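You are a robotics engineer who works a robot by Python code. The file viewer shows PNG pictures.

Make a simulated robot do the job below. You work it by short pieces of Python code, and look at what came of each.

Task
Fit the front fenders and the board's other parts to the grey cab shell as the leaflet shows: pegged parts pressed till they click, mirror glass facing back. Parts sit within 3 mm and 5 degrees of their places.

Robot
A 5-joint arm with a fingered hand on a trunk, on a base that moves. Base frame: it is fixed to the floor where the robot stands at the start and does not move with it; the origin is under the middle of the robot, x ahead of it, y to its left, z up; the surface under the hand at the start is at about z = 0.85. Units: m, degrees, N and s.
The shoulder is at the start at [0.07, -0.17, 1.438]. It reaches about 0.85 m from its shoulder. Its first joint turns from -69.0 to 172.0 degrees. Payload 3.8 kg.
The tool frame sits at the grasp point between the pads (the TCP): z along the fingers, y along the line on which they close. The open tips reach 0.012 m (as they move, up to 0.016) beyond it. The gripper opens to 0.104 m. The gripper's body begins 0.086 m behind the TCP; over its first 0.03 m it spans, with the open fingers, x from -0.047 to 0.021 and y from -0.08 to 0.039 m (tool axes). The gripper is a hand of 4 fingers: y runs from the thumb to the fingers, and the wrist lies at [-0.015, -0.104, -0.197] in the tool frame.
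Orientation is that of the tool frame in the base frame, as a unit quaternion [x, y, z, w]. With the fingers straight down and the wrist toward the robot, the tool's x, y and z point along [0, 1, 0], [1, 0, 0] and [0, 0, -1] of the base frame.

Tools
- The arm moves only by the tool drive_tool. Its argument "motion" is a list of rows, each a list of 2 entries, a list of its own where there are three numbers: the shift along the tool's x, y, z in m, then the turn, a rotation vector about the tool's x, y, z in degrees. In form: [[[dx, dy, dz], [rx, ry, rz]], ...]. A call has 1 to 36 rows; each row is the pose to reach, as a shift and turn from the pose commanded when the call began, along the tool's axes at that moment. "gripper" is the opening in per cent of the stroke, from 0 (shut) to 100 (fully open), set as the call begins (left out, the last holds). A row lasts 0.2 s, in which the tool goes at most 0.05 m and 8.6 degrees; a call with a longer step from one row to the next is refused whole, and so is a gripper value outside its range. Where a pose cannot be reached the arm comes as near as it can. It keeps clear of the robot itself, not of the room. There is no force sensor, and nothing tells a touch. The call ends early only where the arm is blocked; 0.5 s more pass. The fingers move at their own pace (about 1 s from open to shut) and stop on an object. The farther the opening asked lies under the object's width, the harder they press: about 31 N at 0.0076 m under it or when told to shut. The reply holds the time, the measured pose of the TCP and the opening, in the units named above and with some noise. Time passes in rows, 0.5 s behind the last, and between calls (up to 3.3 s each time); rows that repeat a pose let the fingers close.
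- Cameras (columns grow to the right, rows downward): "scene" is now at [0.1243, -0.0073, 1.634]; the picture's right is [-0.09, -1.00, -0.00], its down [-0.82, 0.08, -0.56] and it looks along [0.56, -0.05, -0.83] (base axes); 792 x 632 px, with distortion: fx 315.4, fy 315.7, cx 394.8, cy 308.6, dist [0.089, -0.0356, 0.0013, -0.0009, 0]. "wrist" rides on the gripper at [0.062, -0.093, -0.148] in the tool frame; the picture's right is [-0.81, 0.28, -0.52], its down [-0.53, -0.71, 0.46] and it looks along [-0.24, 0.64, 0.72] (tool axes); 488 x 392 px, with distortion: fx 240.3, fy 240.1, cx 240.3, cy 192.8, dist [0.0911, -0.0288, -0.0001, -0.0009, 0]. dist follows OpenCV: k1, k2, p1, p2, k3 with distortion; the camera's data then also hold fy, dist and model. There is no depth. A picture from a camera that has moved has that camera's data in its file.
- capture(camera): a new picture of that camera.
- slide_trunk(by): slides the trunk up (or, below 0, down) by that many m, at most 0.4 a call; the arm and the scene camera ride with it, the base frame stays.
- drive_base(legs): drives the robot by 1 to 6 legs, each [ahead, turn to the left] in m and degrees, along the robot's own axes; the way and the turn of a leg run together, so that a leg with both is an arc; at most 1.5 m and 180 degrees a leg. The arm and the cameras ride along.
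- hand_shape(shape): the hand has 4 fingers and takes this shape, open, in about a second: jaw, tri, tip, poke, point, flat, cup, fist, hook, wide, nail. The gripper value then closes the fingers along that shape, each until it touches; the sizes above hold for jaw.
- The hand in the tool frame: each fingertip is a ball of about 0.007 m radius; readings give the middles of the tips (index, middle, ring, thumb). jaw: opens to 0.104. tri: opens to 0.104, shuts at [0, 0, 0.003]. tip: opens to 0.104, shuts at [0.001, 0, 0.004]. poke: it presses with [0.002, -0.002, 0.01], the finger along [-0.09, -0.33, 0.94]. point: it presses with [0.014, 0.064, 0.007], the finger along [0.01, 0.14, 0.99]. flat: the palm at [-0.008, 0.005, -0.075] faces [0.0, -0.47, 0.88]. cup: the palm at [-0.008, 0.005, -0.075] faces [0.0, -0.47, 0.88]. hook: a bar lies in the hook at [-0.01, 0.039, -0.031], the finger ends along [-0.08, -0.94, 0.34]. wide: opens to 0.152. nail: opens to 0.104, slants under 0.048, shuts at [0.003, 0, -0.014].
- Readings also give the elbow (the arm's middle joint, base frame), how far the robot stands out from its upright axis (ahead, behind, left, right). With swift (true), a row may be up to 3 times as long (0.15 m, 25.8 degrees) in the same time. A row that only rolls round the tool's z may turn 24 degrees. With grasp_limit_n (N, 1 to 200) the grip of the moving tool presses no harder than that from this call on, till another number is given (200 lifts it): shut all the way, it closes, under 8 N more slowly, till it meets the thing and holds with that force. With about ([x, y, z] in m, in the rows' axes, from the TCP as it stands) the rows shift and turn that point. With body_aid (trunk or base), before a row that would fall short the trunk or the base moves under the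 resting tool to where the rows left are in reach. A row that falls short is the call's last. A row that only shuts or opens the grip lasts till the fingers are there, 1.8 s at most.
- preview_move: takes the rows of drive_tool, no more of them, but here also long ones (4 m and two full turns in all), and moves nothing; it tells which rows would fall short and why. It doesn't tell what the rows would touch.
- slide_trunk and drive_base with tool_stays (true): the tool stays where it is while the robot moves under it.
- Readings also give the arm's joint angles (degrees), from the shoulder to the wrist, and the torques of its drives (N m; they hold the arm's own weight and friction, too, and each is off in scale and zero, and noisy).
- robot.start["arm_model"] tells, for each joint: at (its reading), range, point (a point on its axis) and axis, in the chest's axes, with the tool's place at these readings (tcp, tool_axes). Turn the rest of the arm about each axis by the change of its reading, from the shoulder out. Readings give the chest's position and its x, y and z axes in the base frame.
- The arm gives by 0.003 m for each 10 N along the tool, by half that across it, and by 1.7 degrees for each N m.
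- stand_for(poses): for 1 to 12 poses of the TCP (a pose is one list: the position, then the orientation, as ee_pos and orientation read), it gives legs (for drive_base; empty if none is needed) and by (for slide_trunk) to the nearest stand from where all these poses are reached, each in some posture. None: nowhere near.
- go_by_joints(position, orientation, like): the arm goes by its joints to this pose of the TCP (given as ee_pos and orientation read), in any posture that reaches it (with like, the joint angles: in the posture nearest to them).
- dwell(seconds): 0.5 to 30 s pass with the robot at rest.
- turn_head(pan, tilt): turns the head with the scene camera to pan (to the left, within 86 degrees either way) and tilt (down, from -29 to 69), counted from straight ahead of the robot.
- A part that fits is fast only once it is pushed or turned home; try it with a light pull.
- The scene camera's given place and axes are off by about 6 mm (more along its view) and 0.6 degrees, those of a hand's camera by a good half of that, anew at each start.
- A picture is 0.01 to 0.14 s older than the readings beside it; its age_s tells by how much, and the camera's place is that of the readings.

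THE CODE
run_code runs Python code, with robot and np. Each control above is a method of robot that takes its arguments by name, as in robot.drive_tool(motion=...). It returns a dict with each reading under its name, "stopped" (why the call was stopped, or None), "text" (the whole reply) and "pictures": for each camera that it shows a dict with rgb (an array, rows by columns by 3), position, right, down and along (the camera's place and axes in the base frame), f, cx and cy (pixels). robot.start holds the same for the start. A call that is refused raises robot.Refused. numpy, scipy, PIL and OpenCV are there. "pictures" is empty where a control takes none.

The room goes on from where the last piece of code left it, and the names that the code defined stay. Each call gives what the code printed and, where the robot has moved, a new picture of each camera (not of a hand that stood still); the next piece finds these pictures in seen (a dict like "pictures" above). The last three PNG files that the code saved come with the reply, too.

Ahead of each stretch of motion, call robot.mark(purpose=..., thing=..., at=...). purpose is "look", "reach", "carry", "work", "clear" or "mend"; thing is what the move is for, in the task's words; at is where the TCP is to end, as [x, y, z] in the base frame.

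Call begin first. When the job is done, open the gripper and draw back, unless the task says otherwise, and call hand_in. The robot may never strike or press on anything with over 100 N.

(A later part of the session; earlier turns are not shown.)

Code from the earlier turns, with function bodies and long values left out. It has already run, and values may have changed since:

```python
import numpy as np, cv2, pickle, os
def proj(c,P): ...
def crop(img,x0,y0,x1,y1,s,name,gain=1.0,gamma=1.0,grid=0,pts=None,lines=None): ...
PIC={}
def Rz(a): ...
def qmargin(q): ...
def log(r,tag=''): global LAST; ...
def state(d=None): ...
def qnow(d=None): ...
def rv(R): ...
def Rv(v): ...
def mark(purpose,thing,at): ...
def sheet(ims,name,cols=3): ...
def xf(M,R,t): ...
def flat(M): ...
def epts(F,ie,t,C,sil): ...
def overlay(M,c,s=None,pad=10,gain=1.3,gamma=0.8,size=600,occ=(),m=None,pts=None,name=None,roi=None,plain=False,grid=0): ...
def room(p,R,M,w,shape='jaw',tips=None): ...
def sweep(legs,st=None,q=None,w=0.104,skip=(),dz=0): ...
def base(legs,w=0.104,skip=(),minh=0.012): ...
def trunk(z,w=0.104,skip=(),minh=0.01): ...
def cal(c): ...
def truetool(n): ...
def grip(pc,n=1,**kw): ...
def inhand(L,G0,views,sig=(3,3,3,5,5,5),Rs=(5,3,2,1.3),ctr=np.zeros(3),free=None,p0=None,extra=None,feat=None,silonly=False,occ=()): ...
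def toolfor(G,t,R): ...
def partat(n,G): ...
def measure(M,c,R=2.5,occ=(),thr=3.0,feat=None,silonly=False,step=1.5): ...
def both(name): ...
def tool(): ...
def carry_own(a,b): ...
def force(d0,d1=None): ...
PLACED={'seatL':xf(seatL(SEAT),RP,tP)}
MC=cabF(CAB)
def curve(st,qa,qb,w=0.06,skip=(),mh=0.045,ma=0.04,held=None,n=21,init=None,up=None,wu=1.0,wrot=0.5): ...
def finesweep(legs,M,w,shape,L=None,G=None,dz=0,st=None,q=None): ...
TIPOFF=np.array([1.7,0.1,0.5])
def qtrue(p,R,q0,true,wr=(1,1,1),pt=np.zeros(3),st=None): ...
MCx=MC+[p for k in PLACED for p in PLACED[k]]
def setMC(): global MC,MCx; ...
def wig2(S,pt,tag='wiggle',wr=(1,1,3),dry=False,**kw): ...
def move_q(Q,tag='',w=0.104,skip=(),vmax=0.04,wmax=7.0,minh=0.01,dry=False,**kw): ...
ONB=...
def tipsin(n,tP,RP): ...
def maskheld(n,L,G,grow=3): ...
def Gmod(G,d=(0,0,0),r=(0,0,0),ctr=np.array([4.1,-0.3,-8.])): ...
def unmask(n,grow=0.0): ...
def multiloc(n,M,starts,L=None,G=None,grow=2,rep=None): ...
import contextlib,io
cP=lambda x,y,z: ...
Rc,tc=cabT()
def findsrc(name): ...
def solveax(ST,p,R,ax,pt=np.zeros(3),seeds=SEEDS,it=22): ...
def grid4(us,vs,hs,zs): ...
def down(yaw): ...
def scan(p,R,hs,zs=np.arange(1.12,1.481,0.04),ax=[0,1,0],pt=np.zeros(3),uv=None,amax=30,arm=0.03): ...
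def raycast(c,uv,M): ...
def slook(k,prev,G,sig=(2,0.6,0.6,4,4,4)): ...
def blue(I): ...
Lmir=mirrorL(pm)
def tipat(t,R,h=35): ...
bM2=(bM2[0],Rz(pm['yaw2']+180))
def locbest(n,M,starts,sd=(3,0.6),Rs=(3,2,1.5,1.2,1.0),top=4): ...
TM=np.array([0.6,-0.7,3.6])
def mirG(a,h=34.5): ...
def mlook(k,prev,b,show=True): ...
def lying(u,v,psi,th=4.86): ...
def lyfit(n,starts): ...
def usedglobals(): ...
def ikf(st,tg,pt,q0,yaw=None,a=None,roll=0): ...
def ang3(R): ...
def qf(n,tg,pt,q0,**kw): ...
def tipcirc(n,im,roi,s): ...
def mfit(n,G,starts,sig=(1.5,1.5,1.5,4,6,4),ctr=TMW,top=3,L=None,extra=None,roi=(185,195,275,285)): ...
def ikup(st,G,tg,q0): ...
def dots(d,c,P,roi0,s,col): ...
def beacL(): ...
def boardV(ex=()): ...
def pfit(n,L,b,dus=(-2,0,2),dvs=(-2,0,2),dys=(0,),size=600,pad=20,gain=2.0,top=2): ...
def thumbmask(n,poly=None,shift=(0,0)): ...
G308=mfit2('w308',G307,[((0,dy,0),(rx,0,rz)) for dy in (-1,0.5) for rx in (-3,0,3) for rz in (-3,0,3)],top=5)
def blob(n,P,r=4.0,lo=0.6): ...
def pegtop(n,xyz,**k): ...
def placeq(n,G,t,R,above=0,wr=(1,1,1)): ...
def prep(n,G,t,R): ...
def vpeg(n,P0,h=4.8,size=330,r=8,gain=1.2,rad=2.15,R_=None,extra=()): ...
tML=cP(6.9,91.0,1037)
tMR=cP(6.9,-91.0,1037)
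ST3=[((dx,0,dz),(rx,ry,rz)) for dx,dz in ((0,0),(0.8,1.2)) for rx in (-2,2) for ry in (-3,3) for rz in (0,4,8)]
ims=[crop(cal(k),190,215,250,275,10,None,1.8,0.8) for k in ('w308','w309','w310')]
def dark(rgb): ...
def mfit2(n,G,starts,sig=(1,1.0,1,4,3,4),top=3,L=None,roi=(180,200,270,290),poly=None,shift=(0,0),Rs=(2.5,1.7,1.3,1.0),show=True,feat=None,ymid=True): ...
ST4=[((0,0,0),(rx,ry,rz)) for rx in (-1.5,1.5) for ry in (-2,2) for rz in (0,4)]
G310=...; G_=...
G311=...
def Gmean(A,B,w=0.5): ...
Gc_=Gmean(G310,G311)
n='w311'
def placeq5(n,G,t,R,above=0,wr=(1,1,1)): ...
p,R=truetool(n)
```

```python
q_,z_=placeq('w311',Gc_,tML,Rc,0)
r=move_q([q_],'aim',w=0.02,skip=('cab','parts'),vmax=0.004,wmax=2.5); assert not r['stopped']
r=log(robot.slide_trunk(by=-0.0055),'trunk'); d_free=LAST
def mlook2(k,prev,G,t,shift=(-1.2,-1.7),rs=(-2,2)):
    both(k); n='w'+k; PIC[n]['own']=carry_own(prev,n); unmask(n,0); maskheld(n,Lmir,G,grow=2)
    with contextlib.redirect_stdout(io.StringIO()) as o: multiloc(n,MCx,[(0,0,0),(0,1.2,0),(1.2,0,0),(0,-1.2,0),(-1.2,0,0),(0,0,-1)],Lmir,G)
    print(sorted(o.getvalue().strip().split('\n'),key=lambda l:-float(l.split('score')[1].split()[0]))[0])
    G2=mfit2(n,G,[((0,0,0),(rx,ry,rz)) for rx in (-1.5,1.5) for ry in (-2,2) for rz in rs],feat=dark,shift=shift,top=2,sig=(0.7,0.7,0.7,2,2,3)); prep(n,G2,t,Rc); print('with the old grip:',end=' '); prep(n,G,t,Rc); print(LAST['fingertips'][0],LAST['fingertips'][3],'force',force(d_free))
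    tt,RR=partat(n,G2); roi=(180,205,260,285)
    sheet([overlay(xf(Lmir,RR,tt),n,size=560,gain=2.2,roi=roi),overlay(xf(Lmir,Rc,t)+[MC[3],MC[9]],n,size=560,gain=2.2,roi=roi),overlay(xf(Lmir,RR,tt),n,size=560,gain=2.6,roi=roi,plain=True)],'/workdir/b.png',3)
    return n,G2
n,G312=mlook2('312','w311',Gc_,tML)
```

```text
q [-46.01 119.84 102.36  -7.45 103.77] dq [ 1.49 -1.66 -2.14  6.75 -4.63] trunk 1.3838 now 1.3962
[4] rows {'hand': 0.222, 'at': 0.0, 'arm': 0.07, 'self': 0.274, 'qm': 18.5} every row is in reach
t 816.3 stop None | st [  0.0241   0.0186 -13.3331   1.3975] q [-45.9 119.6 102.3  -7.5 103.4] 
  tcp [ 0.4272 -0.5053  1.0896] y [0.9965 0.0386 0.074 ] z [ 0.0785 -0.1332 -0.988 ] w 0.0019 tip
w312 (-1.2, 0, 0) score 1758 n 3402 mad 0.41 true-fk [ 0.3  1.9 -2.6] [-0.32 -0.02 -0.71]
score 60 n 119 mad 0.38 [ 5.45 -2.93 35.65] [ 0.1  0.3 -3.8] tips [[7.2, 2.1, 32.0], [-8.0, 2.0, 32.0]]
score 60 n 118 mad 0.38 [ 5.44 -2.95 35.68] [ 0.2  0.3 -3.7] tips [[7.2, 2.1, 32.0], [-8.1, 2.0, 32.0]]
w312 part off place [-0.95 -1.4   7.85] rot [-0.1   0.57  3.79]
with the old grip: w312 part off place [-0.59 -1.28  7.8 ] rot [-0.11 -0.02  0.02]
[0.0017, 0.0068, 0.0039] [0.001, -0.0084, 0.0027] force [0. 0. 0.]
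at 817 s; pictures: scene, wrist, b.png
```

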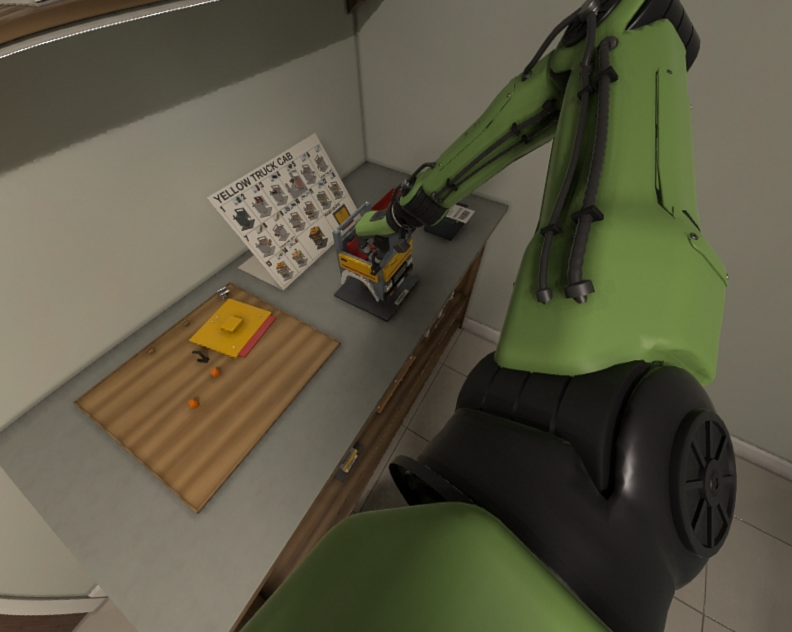

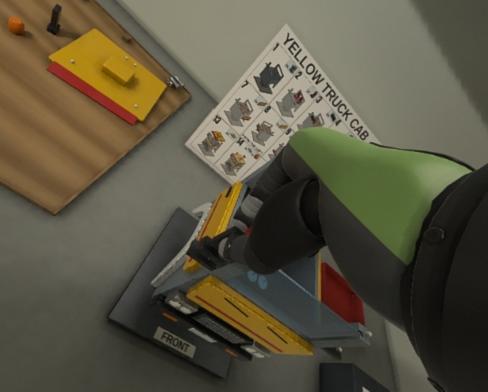

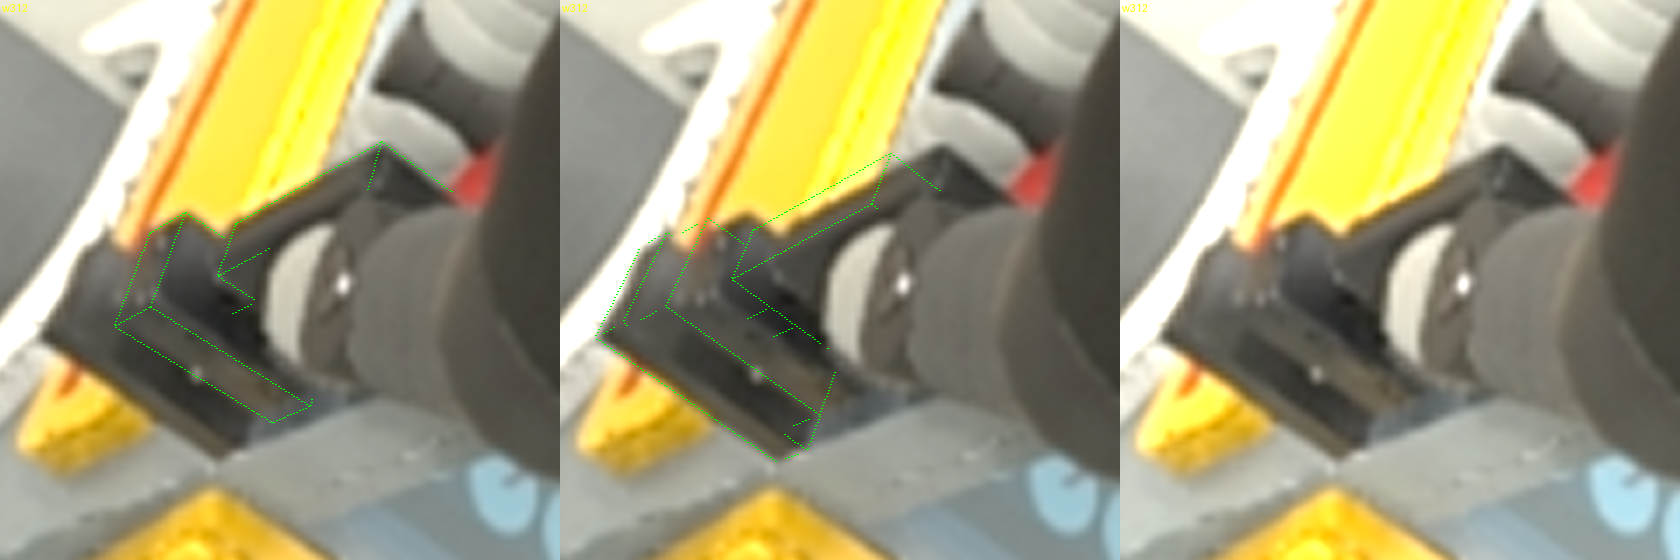

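```python
Gc_=Gmean(Gc_,G312,0.3); mark('work','mirror',toolfor(Gc_,tML,Rc)[0])
r=wig2([((0.7,1.3,0),(0,0,-0.5))],Gc_[0]/1000,'aim',wr=(1,1,1)); d_free=LAST
r=log(robot.slide_trunk(by=-0.006),'trunk'); print(force(d_free))
n,G313=mlook2('313','w312',Gc_,tML)
```

```text
planned turn [ 0.  -0.  -0.5] shift [ 0.7  1.3 -0. ]
aim went [0.6 2.7 0.2] [-0.12  0.04 -0.54] w 0.0019 None
[-0.3 -0.   0.3]
w313 (0, -1.2, 0) score 1736 n 3363 mad 0.40 true-fk [ 0.   1.4 -2.7] [-0.35 -0.13 -0.57]
score 73 n 128 mad 0.22 [ 5.92 -4.76 35.7 ] [ 3.2  0.7 -0. ] tips [[7.3, 2.4, 32.6], [-7.9, 1.5, 31.9]]
score 59 n 128 mad 0.31 [ 4.36 -2.55 35.83] [-0.2 -1.9  0.7] tips [[7.1, 2.6, 32.0], [-8.1, 1.6, 32.1]]
w313 part off place [-2.47  0.63  1.73] rot [0.5  3.41 0.28]
with the old grip: w313 part off place [-0.4   0.31  1.94] rot [-0.19  0.19  0.67]
[0.0017, 0.0068, 0.0039] [0.001, -0.0084, 0.0027] force [-0.3 -0.   0.3]
at 818 s; pictures: scene, wrist, b.png
```

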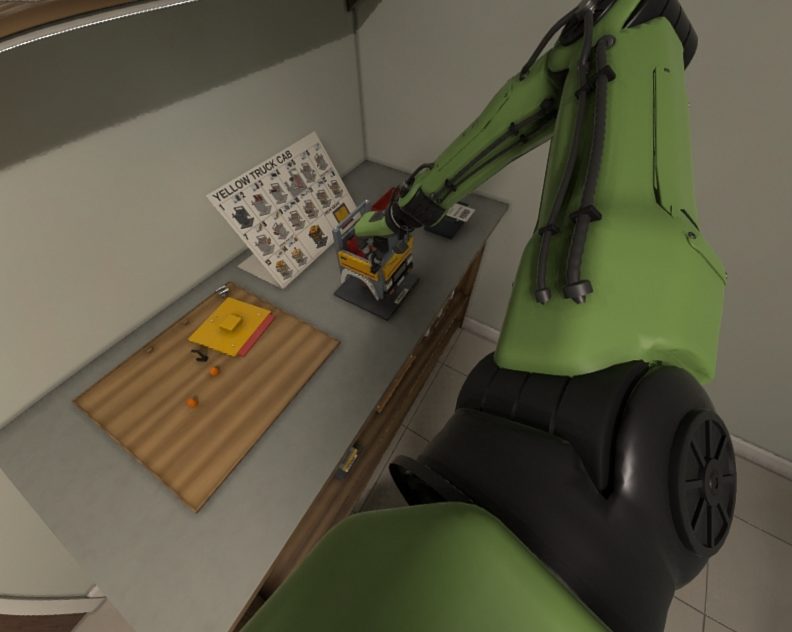

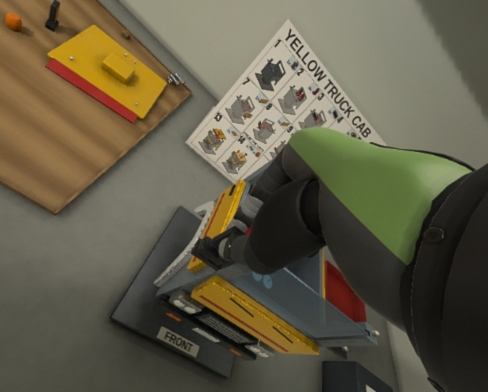

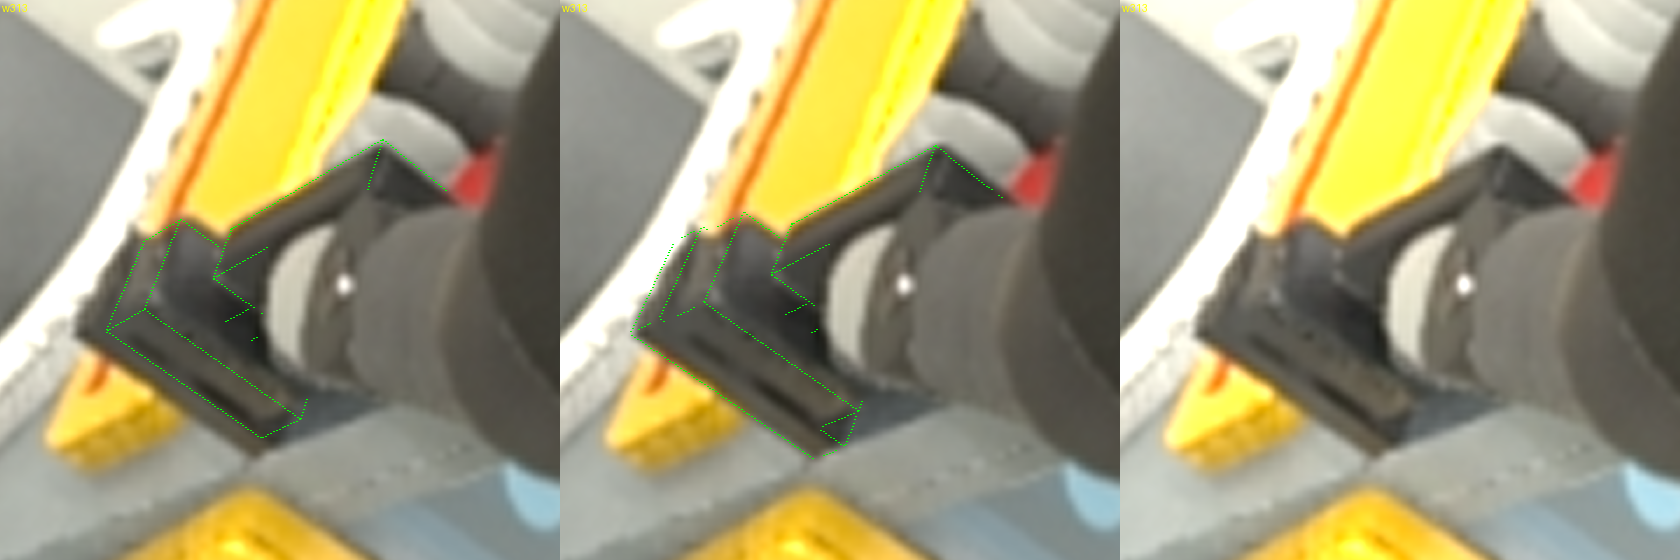

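```python
def tpress(steps,fmax=10.0):
    tot=0
    for s_ in steps:
        r=log(robot.slide_trunk(by=-s_/1000),'press home'); tot+=s_; f=force(d_free); print('down',tot,f,r['fingertips'][0],r['fingertips'][3],r['stopped'])
        if -f[2]>fmax or r['stopped']: break
    return tot
tot=tpress((3.5,2,1.5,1.5))
n,G314=mlook2('314','w313',Gc_,tML)
```

```text
down 3.5 [ 4.9  1.  -6. ] [0.0017, 0.0068, 0.0039] [0.001, -0.0084, 0.0027] None
down 5.5 [ 2.1  2.6 -6.7] [0.0013, 0.0072, 0.0034] [0.0, -0.0095, 0.0027] None
down 7.0 [  5.5   2.6 -11.1] [0.0013, 0.0072, 0.0034] [0.0, -0.0095, 0.0027] None
w314 (0, 0, 0) score 1757 n 3326 mad 0.41 true-fk [ 0.4  2.1 -1.2] [-0.44 -0.15 -0.62]
score 59 n 123 mad 0.35 [ 4.67 -3.66 35.15] [ 1.3 -0.  -0.1] tips [[7.7, 2.8, 32.1], [-8.9, 1.3, 31.3]]
score 59 n 124 mad 0.32 [ 4.84 -3.62 35.17] [ 1.3  0.4 -0.3] tips [[7.7, 2.8, 32.1], [-9.0, 1.3, 31.4]]
w314 part off place [-0.96 -0.17 -0.75] rot [-0.45  1.15  0.41]
with the old grip: w314 part off place [ 0.04  0.63 -1.33] rot [-0.42 -0.14  0.54]
[0.0013, 0.0072, 0.0034] [0.0, -0.0095, 0.0027] force [  5.5   2.6 -11.1]
at 820 s; pictures: scene, wrist, b.png
```

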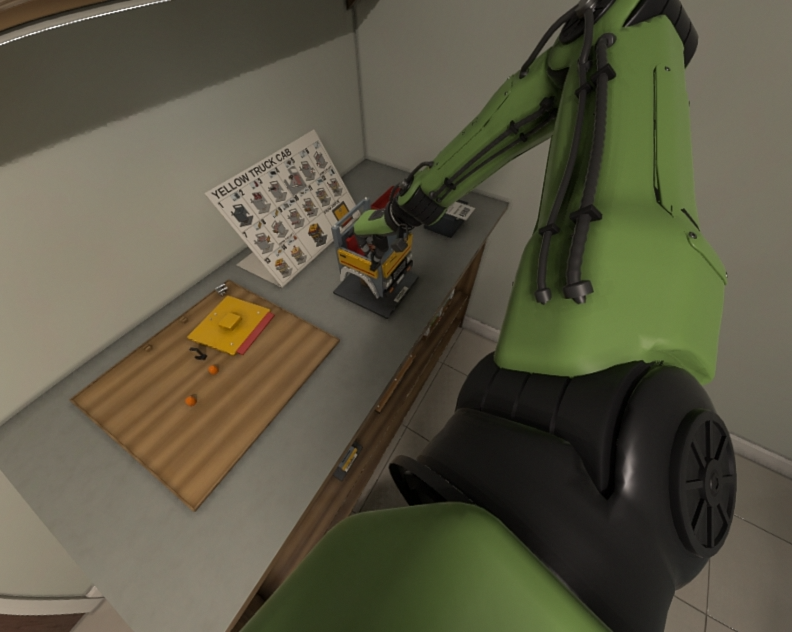

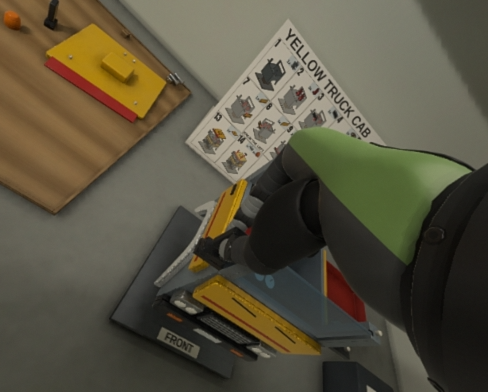

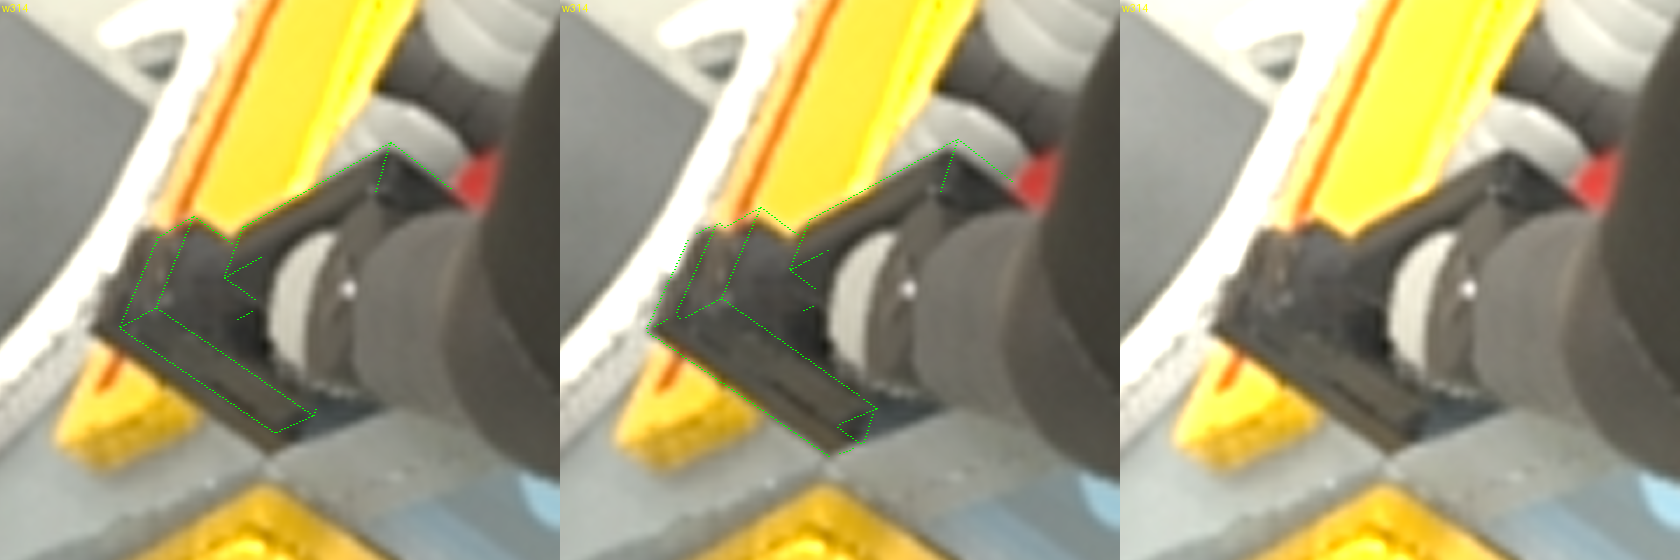

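```python
def tpull(ease,pull,lim=1.5):
    r=log(robot.slide_trunk(by=ease/1000),'ease'); print('ease',force(d_free))
    r=grip(0,1,grasp_limit_n=lim)
    r=log(robot.slide_trunk(by=pull/1000),'light pull'); print('pull',force(d_free),r['fingertips'][0],r['fingertips'][3])
tpull(4.0,4.0)
n,G315=mlook2('315','w314',(Gc_[0]+[0,0,3],Gc_[1]),tML)
```

```text
ease [ 3.9  1.  -4.2]
grip None 0.0032 [[0.0016, 0.0066, 0.004], [-0.0094, -0.0015, -0.0594], [-0.0244, -0.004, -0.0662], [0.0003, -0.0114, 0.0026]]
pull [-1.9  0.2  4.9] [0.0008, 0.0093, 0.004] [0.0003, -0.0114, 0.0026]
w315 (-1.2, 0, 0) score 1688 n 3333 mad 0.47 true-fk [-1.1  1.4 -1.6] [-0.17  0.01 -0.67]
score 56 n 125 mad 0.39 [ 5.08 -3.74 38.57] [ 0.9  0.3 -0.3] tips [[9.9, 2.4, 35.2], [-10.9, 1.8, 34.7]]
score 55 n 126 mad 0.37 [ 5.41 -3.77 38.48] [ 0.8  1.2 -1. ] tips [[9.9, 2.4, 35.1], [-10.8, 2.1, 34.6]]
w315 part off place [-1.14 -0.08 -0.28] rot [0.19 1.18 0.95]
with the old grip: w315 part off place [-0.08  0.38 -0.39] rot [-0.02  0.27  0.72]
[0.0008, 0.0093, 0.004] [0.0003, -0.0114, 0.0026] force [-1.9  0.2  4.9]
at 822 s; pictures: scene, wrist, b.png
```

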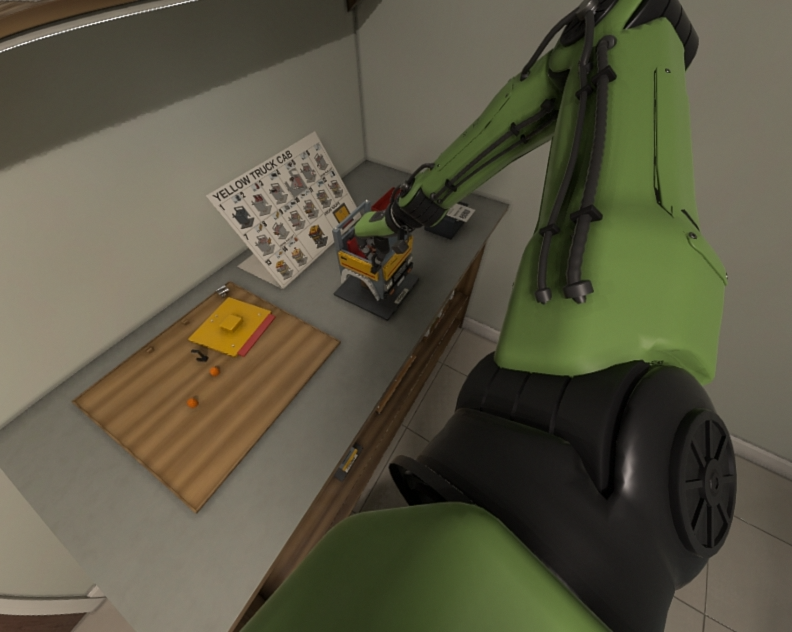

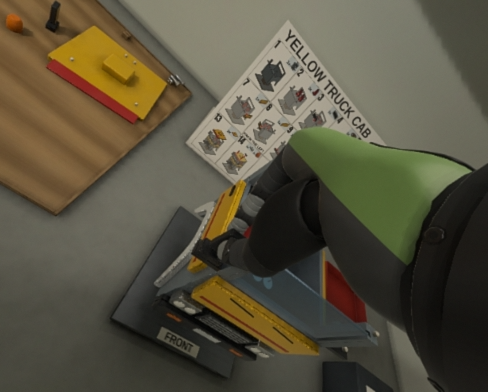

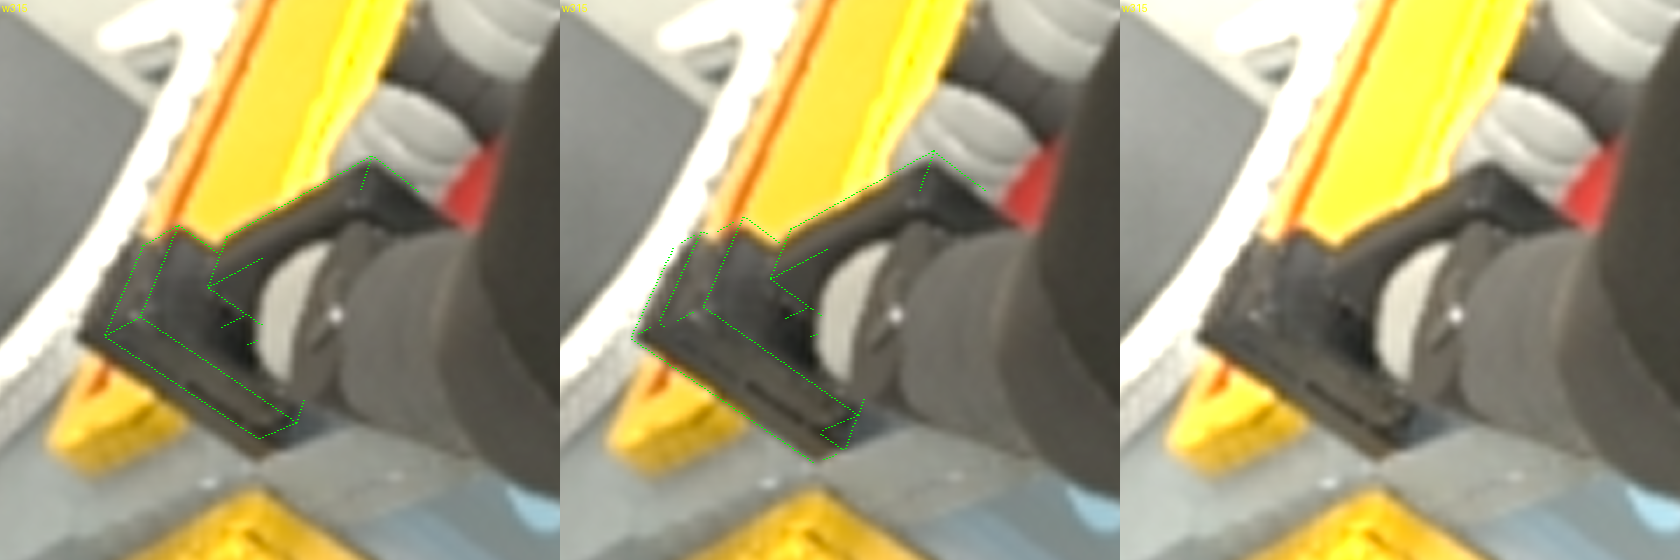

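```python
mark('clear','mirror',tool()[0]+[0,0,0.06])
r=grip(22,1,grasp_limit_n=200)
PLACED['mirrorL']=xf(Lmir,Rc,tML); setMC()
u0,v0=state()[:2]; zs_=np.arange(1.16,1.481,0.02)
def tipat(t,R,h=34.5,flip=0,roll=2.5):
    Rt=R@Rz(flip)@down(0)@Rv([-roll,0,0]); return (t+R@np.array([0,0,h])-Rt@TM)/1000,Rt
for nm,(t,R),fl,hs in [('pick2 A',bM2,0,np.arange(-20,100,5.)),('R A',(tMR,Rc),0,np.arange(-20,21,5.)),('R B',(tMR,Rc),180,np.arange(-60,60,5.))]:
    print(nm); p,Rt=tipat(t,R,flip=fl); c=scan(p,Rt,hs,zs_,pt=TM/1000,amax=30)
```

```text
grip None 0.0223 [[0.0004, 0.0185, 0.0041], [-0.0084, -0.0039, -0.0481], [-0.0251, -0.0073, -0.0549], [-0.0003, -0.0197, 0.0029]]
pick2 A
 h 40.0 q[-45, 100, 58, 62, 31] z1.16..1.18 a-23..-28
 h 45.0 q[-50, 98, 50, 69, 33] z1.16..1.22 a-14..-28
 h 50.0 q[-54, 96, 40, 77, 37] z1.16..1.24 a-10..-25
 h 55.0 q[-55, 89, 35, 80, 35] z1.16..1.26 a-8..-25
 h 60.0 q[-54, 83, 30, 81, 31] z1.20..1.28 a-12..-27
 h 65.0 q[-49, 72, 24, 80, 21] z1.26..1.28 a-22..-27
R A
 h -20.0 q[-47, 133, 65, 26, 109] z1.16..1.30 a-9..-28
 h -15.0 q[-48, 125, 58, 35, 109] z1.16..1.34 a-2..-27
 h -10.0 q[-48, 118, 48, 48, 111] z1.16..1.36 a+3..-17
 h -5.0 q[-49, 111, 42, 54, 110] z1.16..1.40 a+7..-18
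 h 0.0 q[-50, 102, 42, 50, 104] z1.22..1.44 a+9..-22
 h 5.0 q[-51, 95, 39, 48, 100] z1.28..1.46 a+9..-16 | q[-46, 85, 68, -5, 71] z1.48..1.48 a-29..-29
 h 10.0 q[-51, 88, 37, 46, 95] z1.34..1.48 a+7..-14
 h 15.0 q[-50, 81, 31, 48, 92] z1.40..1.48 a+2..-9
 h 20.0 q[-48, 74, 28, 43, 85] z1.46..1.48 a-4..-7
R B
 h 15.0 q[39, 64, 28, -106, 145] z1.34..1.38 a+26..+29
at 824 s; pictures: scene, wrist
```

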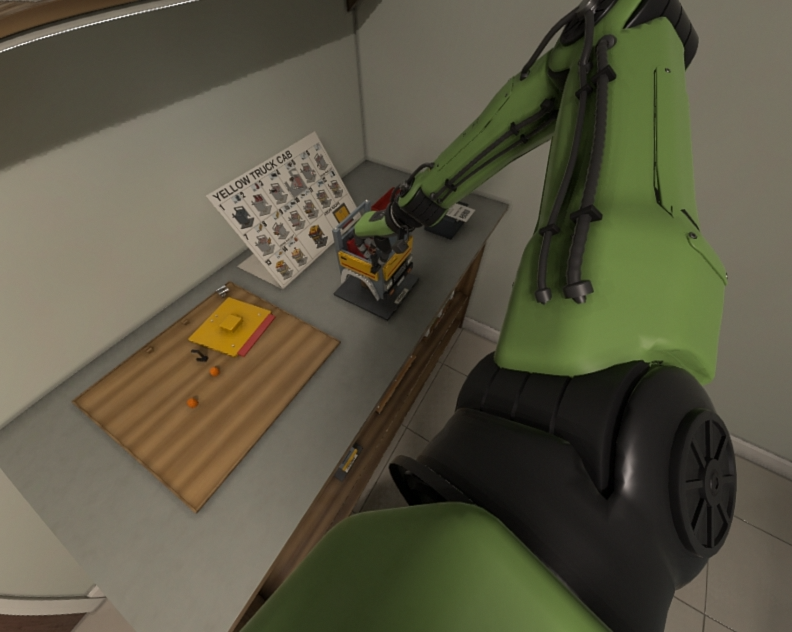

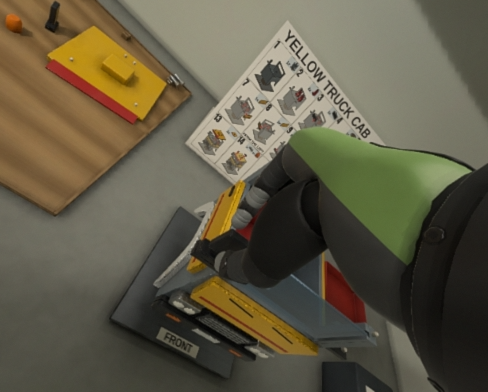

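```python
for a in (-15,-10,-5,0,5):
    p,Rt=tipat(tMR,Rc); Rt=Rt@Rv([0,a,0]); p=tMR+[0,0,33]-Rt@TM; print(a,room(p,Rt,MCx,3,'tip'),min(room(p,Rt,MCx,22,'tip').values()))
zs_=np.arange(1.0,1.481,0.02)
for v in (v0,-0.3):
    print('v',v)
    for nm,(t,R),fl,hs in [('pick2 A',bM2,0,np.arange(30,120,5.)),('R A',(tMR,Rc),0,np.arange(-40,41,5.))]:
        if v==v0 and nm=='R A': continue
        print(nm); p,Rt=tipat(t,R,flip=fl); c=scan(p,Rt,hs,zs_,pt=TM/1000,amax=16,uv=(u0,v))
```

```text
-15 {'index': 7.7, 'middle': 14.9, 'ring': 32.6, 'thumb': 6.6, 'palm': 52.7, 'wrist': 96.5, 'cam': 131.3} 10.7
-10 {'index': 7.8, 'middle': 17.1, 'ring': 34.9, 'thumb': 6.9, 'palm': 54.4, 'wrist': 98.2, 'cam': 137.9} 10.7
-5 {'index': 7.9, 'middle': 19.4, 'ring': 37.1, 'thumb': 7.2, 'palm': 56.2, 'wrist': 100.0, 'cam': 143.3} 10.8
0 {'index': 7.8, 'middle': 21.3, 'ring': 38.9, 'thumb': 7.2, 'palm': 58.0, 'wrist': 101.9, 'cam': 144.8} 10.8
5 {'index': 7.8, 'middle': 23.1, 'ring': 40.7, 'thumb': 7.3, 'palm': 60.0, 'wrist': 103.8, 'cam': 146.5} 10.9
v 0.01958680334126314
pick2 A
 h 40.0 q[-49, 115, 39, 90, 52] z1.00..1.12 a-9..-16
 h 45.0 q[-53, 109, 34, 92, 50] z1.02..1.16 a-5..-14
 h 50.0 q[-56, 100, 34, 87, 44] z1.10..1.20 a-5..-16
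 h 55.0 q[-57, 94, 29, 89, 41] z1.14..1.20 a-6..-13
 h 60.0 q[-56, 85, 27, 85, 35] z1.20..1.22 a-12..-15
v -0.3
pick2 A
 h 55.0 q[-40, 122, 64, 60, 74] z1.00..1.10 a-6..-14
 h 60.0 q[-46, 116, 56, 66, 74] z1.00..1.18 a+2..-15
 h 65.0 q[-50, 111, 48, 74, 75] z1.00..1.22 a+7..-13
 h 70.0 q[-52, 106, 41, 79, 75] z1.00..1.26 a+10..-14
 h 75.0 q[-55, 99, 38, 78, 71] z1.08..1.28 a+11..-12
 h 80.0 q[-55, 89, 39, 70, 63] z1.14..1.32 a+10..-16
 h 85.0 q[-55, 83, 34, 72, 60] z1.18..1.32 a+7..-12
 h 90.0 q[-54, 74, 31, 68, 53] z1.24..1.34 a+1..-14
 h 95.0 q[-51, 68, 24, 70, 48] z1.30..1.34 a-7..-13
R A
 h -40.0 q[16, -17, 104, -81, -45] z1.42..1.48 a-12..-14
 h -35.0 q[22, -12, 115, -96, -39] z1.32..1.44 a-14..-16
 h -15.0 q[-41, 138, 124, -21, 127] z1.32..1.34 a+11..-0
 h -10.0 q[-53, 137, 127, -43, 123] z1.38..1.40 a+15..-12
 h 0.0 q[-52, 104, 122, -36, 102] z1.46..1.46 a-5..-5
 h 5.0 q[-52, 94, 123, -46, 91] z1.48..1.48 a-12..-12
at 824 s; pictures: none, as the robot has not moved
```

```python
p,Rt=tipat(*bM2); c=solveax(grid4([u0],[v0],[50.],[1.165]),p,Rt,[0,1,0],pt=TM/1000); c=c[abs(c[:,9])<25]; print(c.round(2)); qg=c[0,4:9]
r=log(robot.slide_trunk(by=0.042),'trunk'); print(state())
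mark('reach','mirror',p)
legs=[[0,(50-state()[2])/0.99]]
assert finesweep(legs,MCx,22,'tip')>8
r=base(legs,w=0.03,skip=('cab',)); assert not r['stopped']
st_=state()
out=[]
for z in np.arange(1.08,1.24,0.01):
    q,cst,an=ikf(np.r_[st_[:3],z],bM2[0]+[0,0,34.5],TM,qg,yaw=rv(bM2[1])[2]+0.5,roll=2.5); out.append((z,q,cst,an)); print('%.2f'%z,q.round(0),'%.3f'%cst,np.round(an,1))
z,qg,cst,an=min([o for o in out if o[2]<0.01 and qmargin(o[1])>8],key=lambda o:abs(o[3][1]+10)); zg=z; print('take',z,qg,an)
Q=curve(st_,qnow(),qg,w=0.05,skip=(),mh=0.05)
r=move_q(Q,'to mirror 2',w=0.05,gripper=38); assert not r['stopped']
print(sweep([],w=0.04,skip=('parts',),dz=zg+0.036-state()[3]))
```

```text
[[  0.02   0.02  50.     1.16 -55.48  99.59  34.88  85.47  43.08 -10.35   0.07   0.17]]
[  0.024    0.0179 -13.3331   1.4287]
fine sweep {'hand': 27.5}
{'hand': 0.175, 'arm': 0.11, 'umax': 0.024, 'end': array([ 0.024 ,  0.0179, 50.6397,  1.4287])}
base None [ 0.0243  0.0179 49.6453  1.4287]
1.08 [-56. 106.  23. 102.  52.] 0.000 [113.1  -4.    2.5]
1.09 [-56. 106.  24. 100.  51.] 0.000 [113.1  -4.4   2.5]
1.10 [-56. 105.  26.  98.  50.] 0.000 [113.1  -4.9   2.5]
1.11 [-56. 104.  27.  96.  49.] 0.000 [113.1  -5.5   2.5]
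1.12 [-56. 104.  29.  94.  48.] 0.000 [113.1  -6.1   2.5]
1.13 [-56. 103.  30.  92.  47.] 0.000 [113.1  -7.    2.5]
1.14 [-56. 102.  32.  90.  46.] 0.000 [113.1  -7.9   2.5]
1.15 [-56. 101.  33.  88.  45.] 0.000 [113.1  -9.    2.5]
1.16 [-55. 100.  35.  86.  43.] 0.000 [113.1 -10.2   2.5]
1.17 [-55.  99.  37.  84.  42.] 0.000 [113.1 -11.5   2.5]
1.18 [-55.  98.  38.  81.  40.] 0.000 [113.1 -13.1   2.5]
1.19 [-54.  97.  40.  79.  38.] 0.000 [113.1 -14.7   2.5]
1.20 [-53.  96.  41.  77.  36.] 0.000 [113.1 -16.6   2.5]
1.21 [-53.  94.  43.  74.  34.] 0.000 [113.1 -18.7   2.5]
1.22 [-52.  93.  44.  72.  32.] 0.000 [113.1 -20.9   2.5]
1.23 [-51.  91.  46.  69.  29.] 0.000 [113.1 -23.5   2.5]
take 1.1600000000000001 [-55.4012 100.4481  34.9173  86.012   43.3005] (np.float64(113.11211641660721), np.float64(-10.1938642726344), np.float64(2.499999999999999))
[10] rows {'hand': 0.117, 'at': 0.99, 'arm': 0.048, 'self': 0.276, 'qm': 10.6} every row is in reach
t 831.4 stop None | st [ 0.0236  0.0186 49.6069  1.4307] q [-55.4 100.5  35.3  85.5  43.4] 
  tcp [ 0.7325 -0.1599  1.1582] y [-0.3891  0.9201  0.0458] z [ 0.1446  0.1101 -0.9833] w 0.0377 tip
{'hand': 0.064, 'arm': 0.047, 'umax': 0.024, 'end': array([ 0.0236,  0.0186, 49.6069,  1.196 ])}
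at 831 s; pictures: scene, wrist
```

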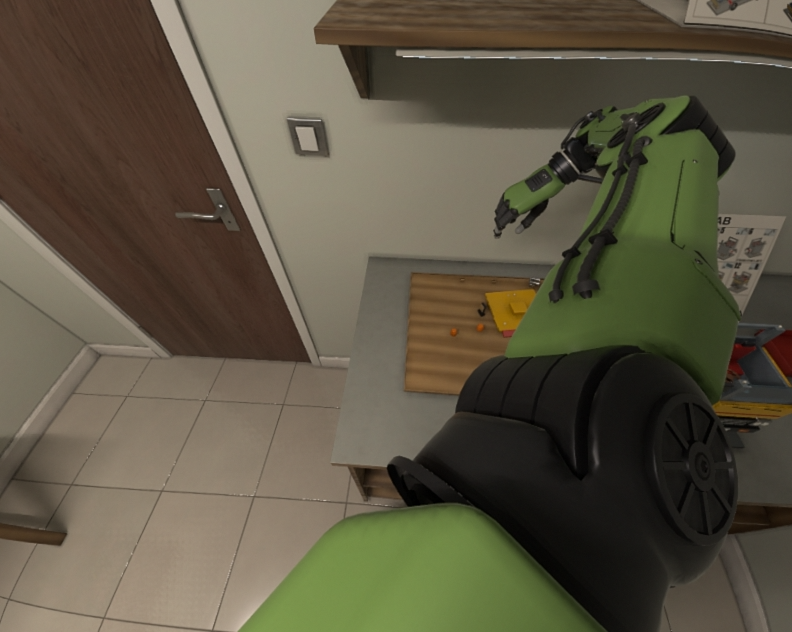

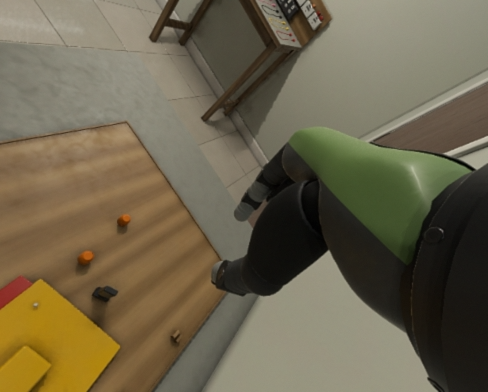

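```python
r=trunk(zg+0.036,w=0.04,skip=('parts',))
both('316'); n='w316'; PIC[n]['own']=np.zeros(6); unmask(n,0)
locbest(n,boardV(),[(a_,b__,c_) for a_ in (-2.5,0,2.5) for b__ in (-2,2) for c_ in (-3,0)],sd=(2.5,0.15),Rs=(3,2,1.4,1.0),top=3)
b1=pfit(n,Lmir,bM2,(-1,0,1),(0,))
overlay(boardV(),n,size=1000,name='/workdir/a.png',roi=(0,100,400,392))
```

```text
trunk None [ 0.0251  0.0196 49.6069  1.1935]
w316 (0, 2, -3) score 350 n 662 mad 0.36 true-fk [ 1.3  1.2 -3.8] [0.12 0.08 0.09]
w316 (0, 2, 0) score 350 n 663 mad 0.36 true-fk [ 1.3  1.2 -3.7] [0.1 0.1 0.1]
w316 (2.5, -2, -3) score 349 n 660 mad 0.37 true-fk [ 1.3  1.1 -3.7] [0.14 0.11 0.12]
score 85 n 182 mad 0.41 [ 733.15 -162.73  852.5 ] yaw 114.5 tips [[29.6, -4.4, 64.8], [-22.7, -2.7, 63.6]]
score 85 n 184 mad 0.41 [ 733.15 -162.74  852.5 ] yaw 114.5 tips [[29.6, -4.3, 64.8], [-22.7, -2.7, 63.6]]
at 834 s; pictures: scene, wrist, b.png, a.png
```

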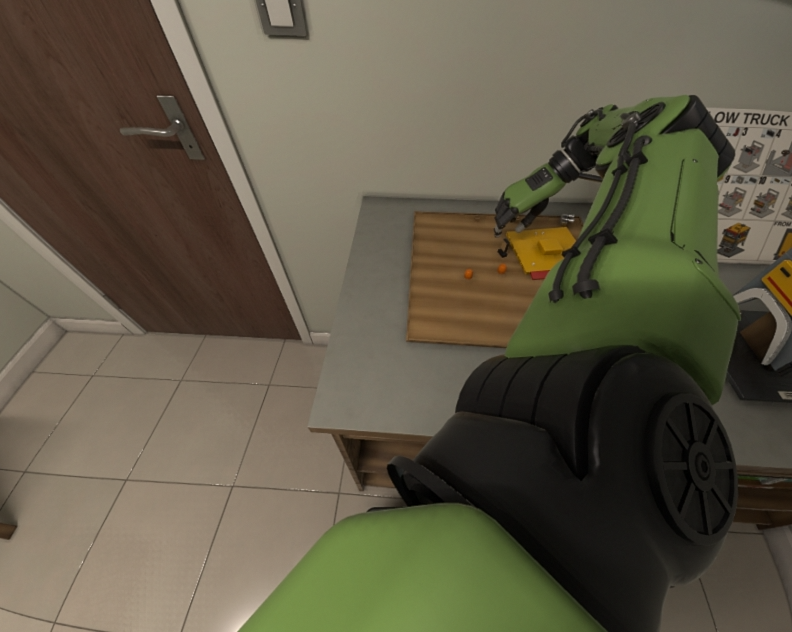

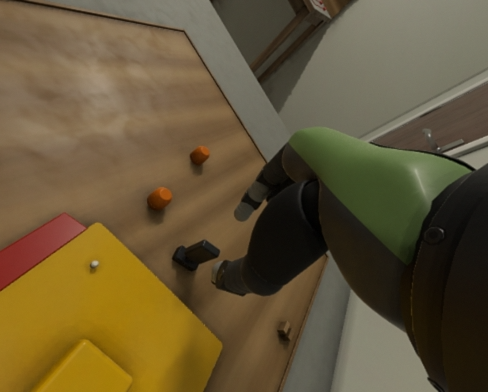

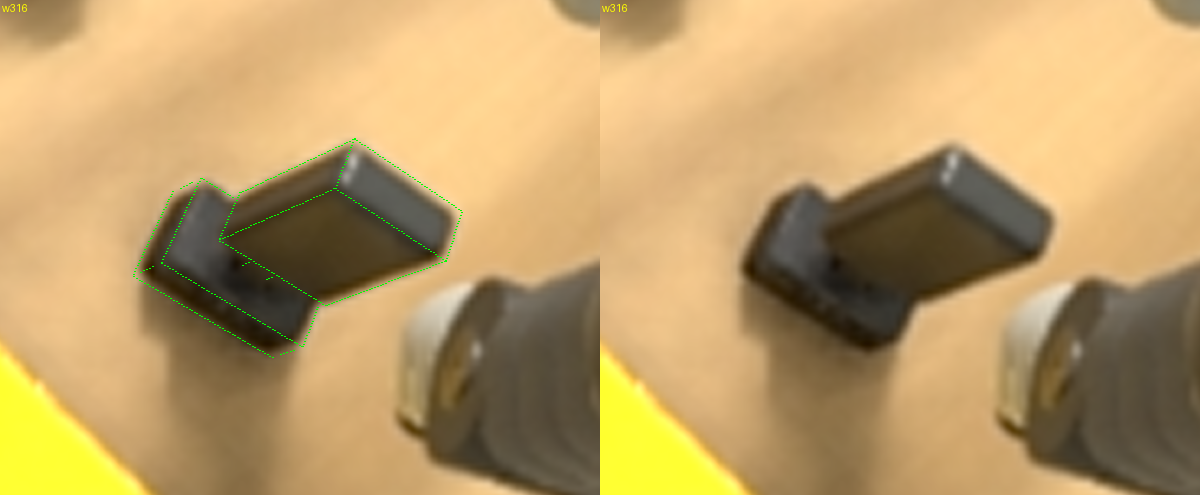

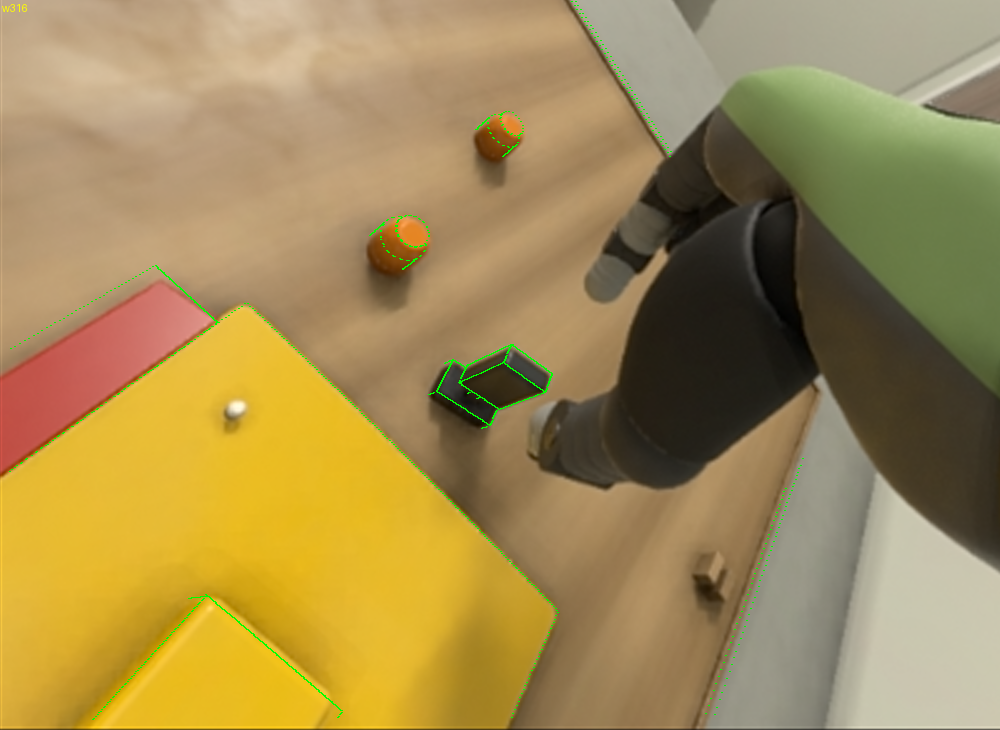

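```python
ONB['mirror2']=(Lmir,b1); yw=rv(b1[1])[2]
q1=qf('w316',b1[0]+b1[1]@np.array([0,-1.6,0])+[0,0,63.5],TM,qnow(),yaw=yw+0.5,roll=2.5); print(q1.round(1),qf.an)
r=move_q([q1],'aim',w=0.04,skip=('parts',),vmax=0.004); assert not r['stopped']
r=log(robot.slide_trunk(by=-0.029),'trunk'); d_free=LAST
both('317'); n='w317'; PIC[n]['own']=carry_own('w316',n); unmask(n,0)
locbest(n,boardV(),[(0,0,0),(1.5,0,0),(-1.5,0,0),(0,1.5,0),(0,-1.5,0),(0,0,1.5),(0,0,-1.5)],sd=(1.5,0.15),Rs=(2.5,1.6,1.2,1.0),top=2)
b2=pfit(n,Lmir,b1,(-1,0,1),(0,)); print(LAST['fingertips'])
```

```text
[-55.3 100.1  34.8  86.4  40.6] [115.  -11.8   2.5]
[1] rows {'hand': 0.062, 'at': 0.99, 'arm': 0.07, 'self': 0.303, 'qm': 10.7} every row is in reach
t 835.4 stop None | st [ 0.0244  0.0191 49.6122  1.1937] q [-55.4  99.9  34.9  86.3  40.4] 
  tcp [ 0.7323 -0.1637  0.9221] y [-0.4238  0.9048  0.0423] z [ 0.1675  0.1242 -0.978 ] w 0.0377 tip
w317 (0, -1.5, 0) score 373 n 705 mad 0.37 true-fk [ 1.9  2.3 -2.7] [ 0.21 -0.06  0.01]
w317 (0, 1.5, 0) score 373 n 710 mad 0.38 true-fk [ 1.9  2.3 -2.7] [ 0.17 -0.01  0.02]
score 89 n 191 mad 0.46 [ 733.26 -162.73  852.5 ] yaw 114.4 tips [[27.1, 0.2, 35.0], [-25.3, -0.1, 33.7]]
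score 88 n 187 mad 0.45 [ 733.27 -162.73  852.5 ] yaw 114.5 tips [[27.1, 0.2, 35.0], [-25.3, -0.1, 33.7]]
[[-0.0003, 0.0264, 0.0044], [-0.0084, -0.0039, -0.0481], [-0.0251, -0.0073, -0.0549], [-0.0002, -0.026, 0.0032]]
at 836 s; pictures: scene, wrist, b.png
```

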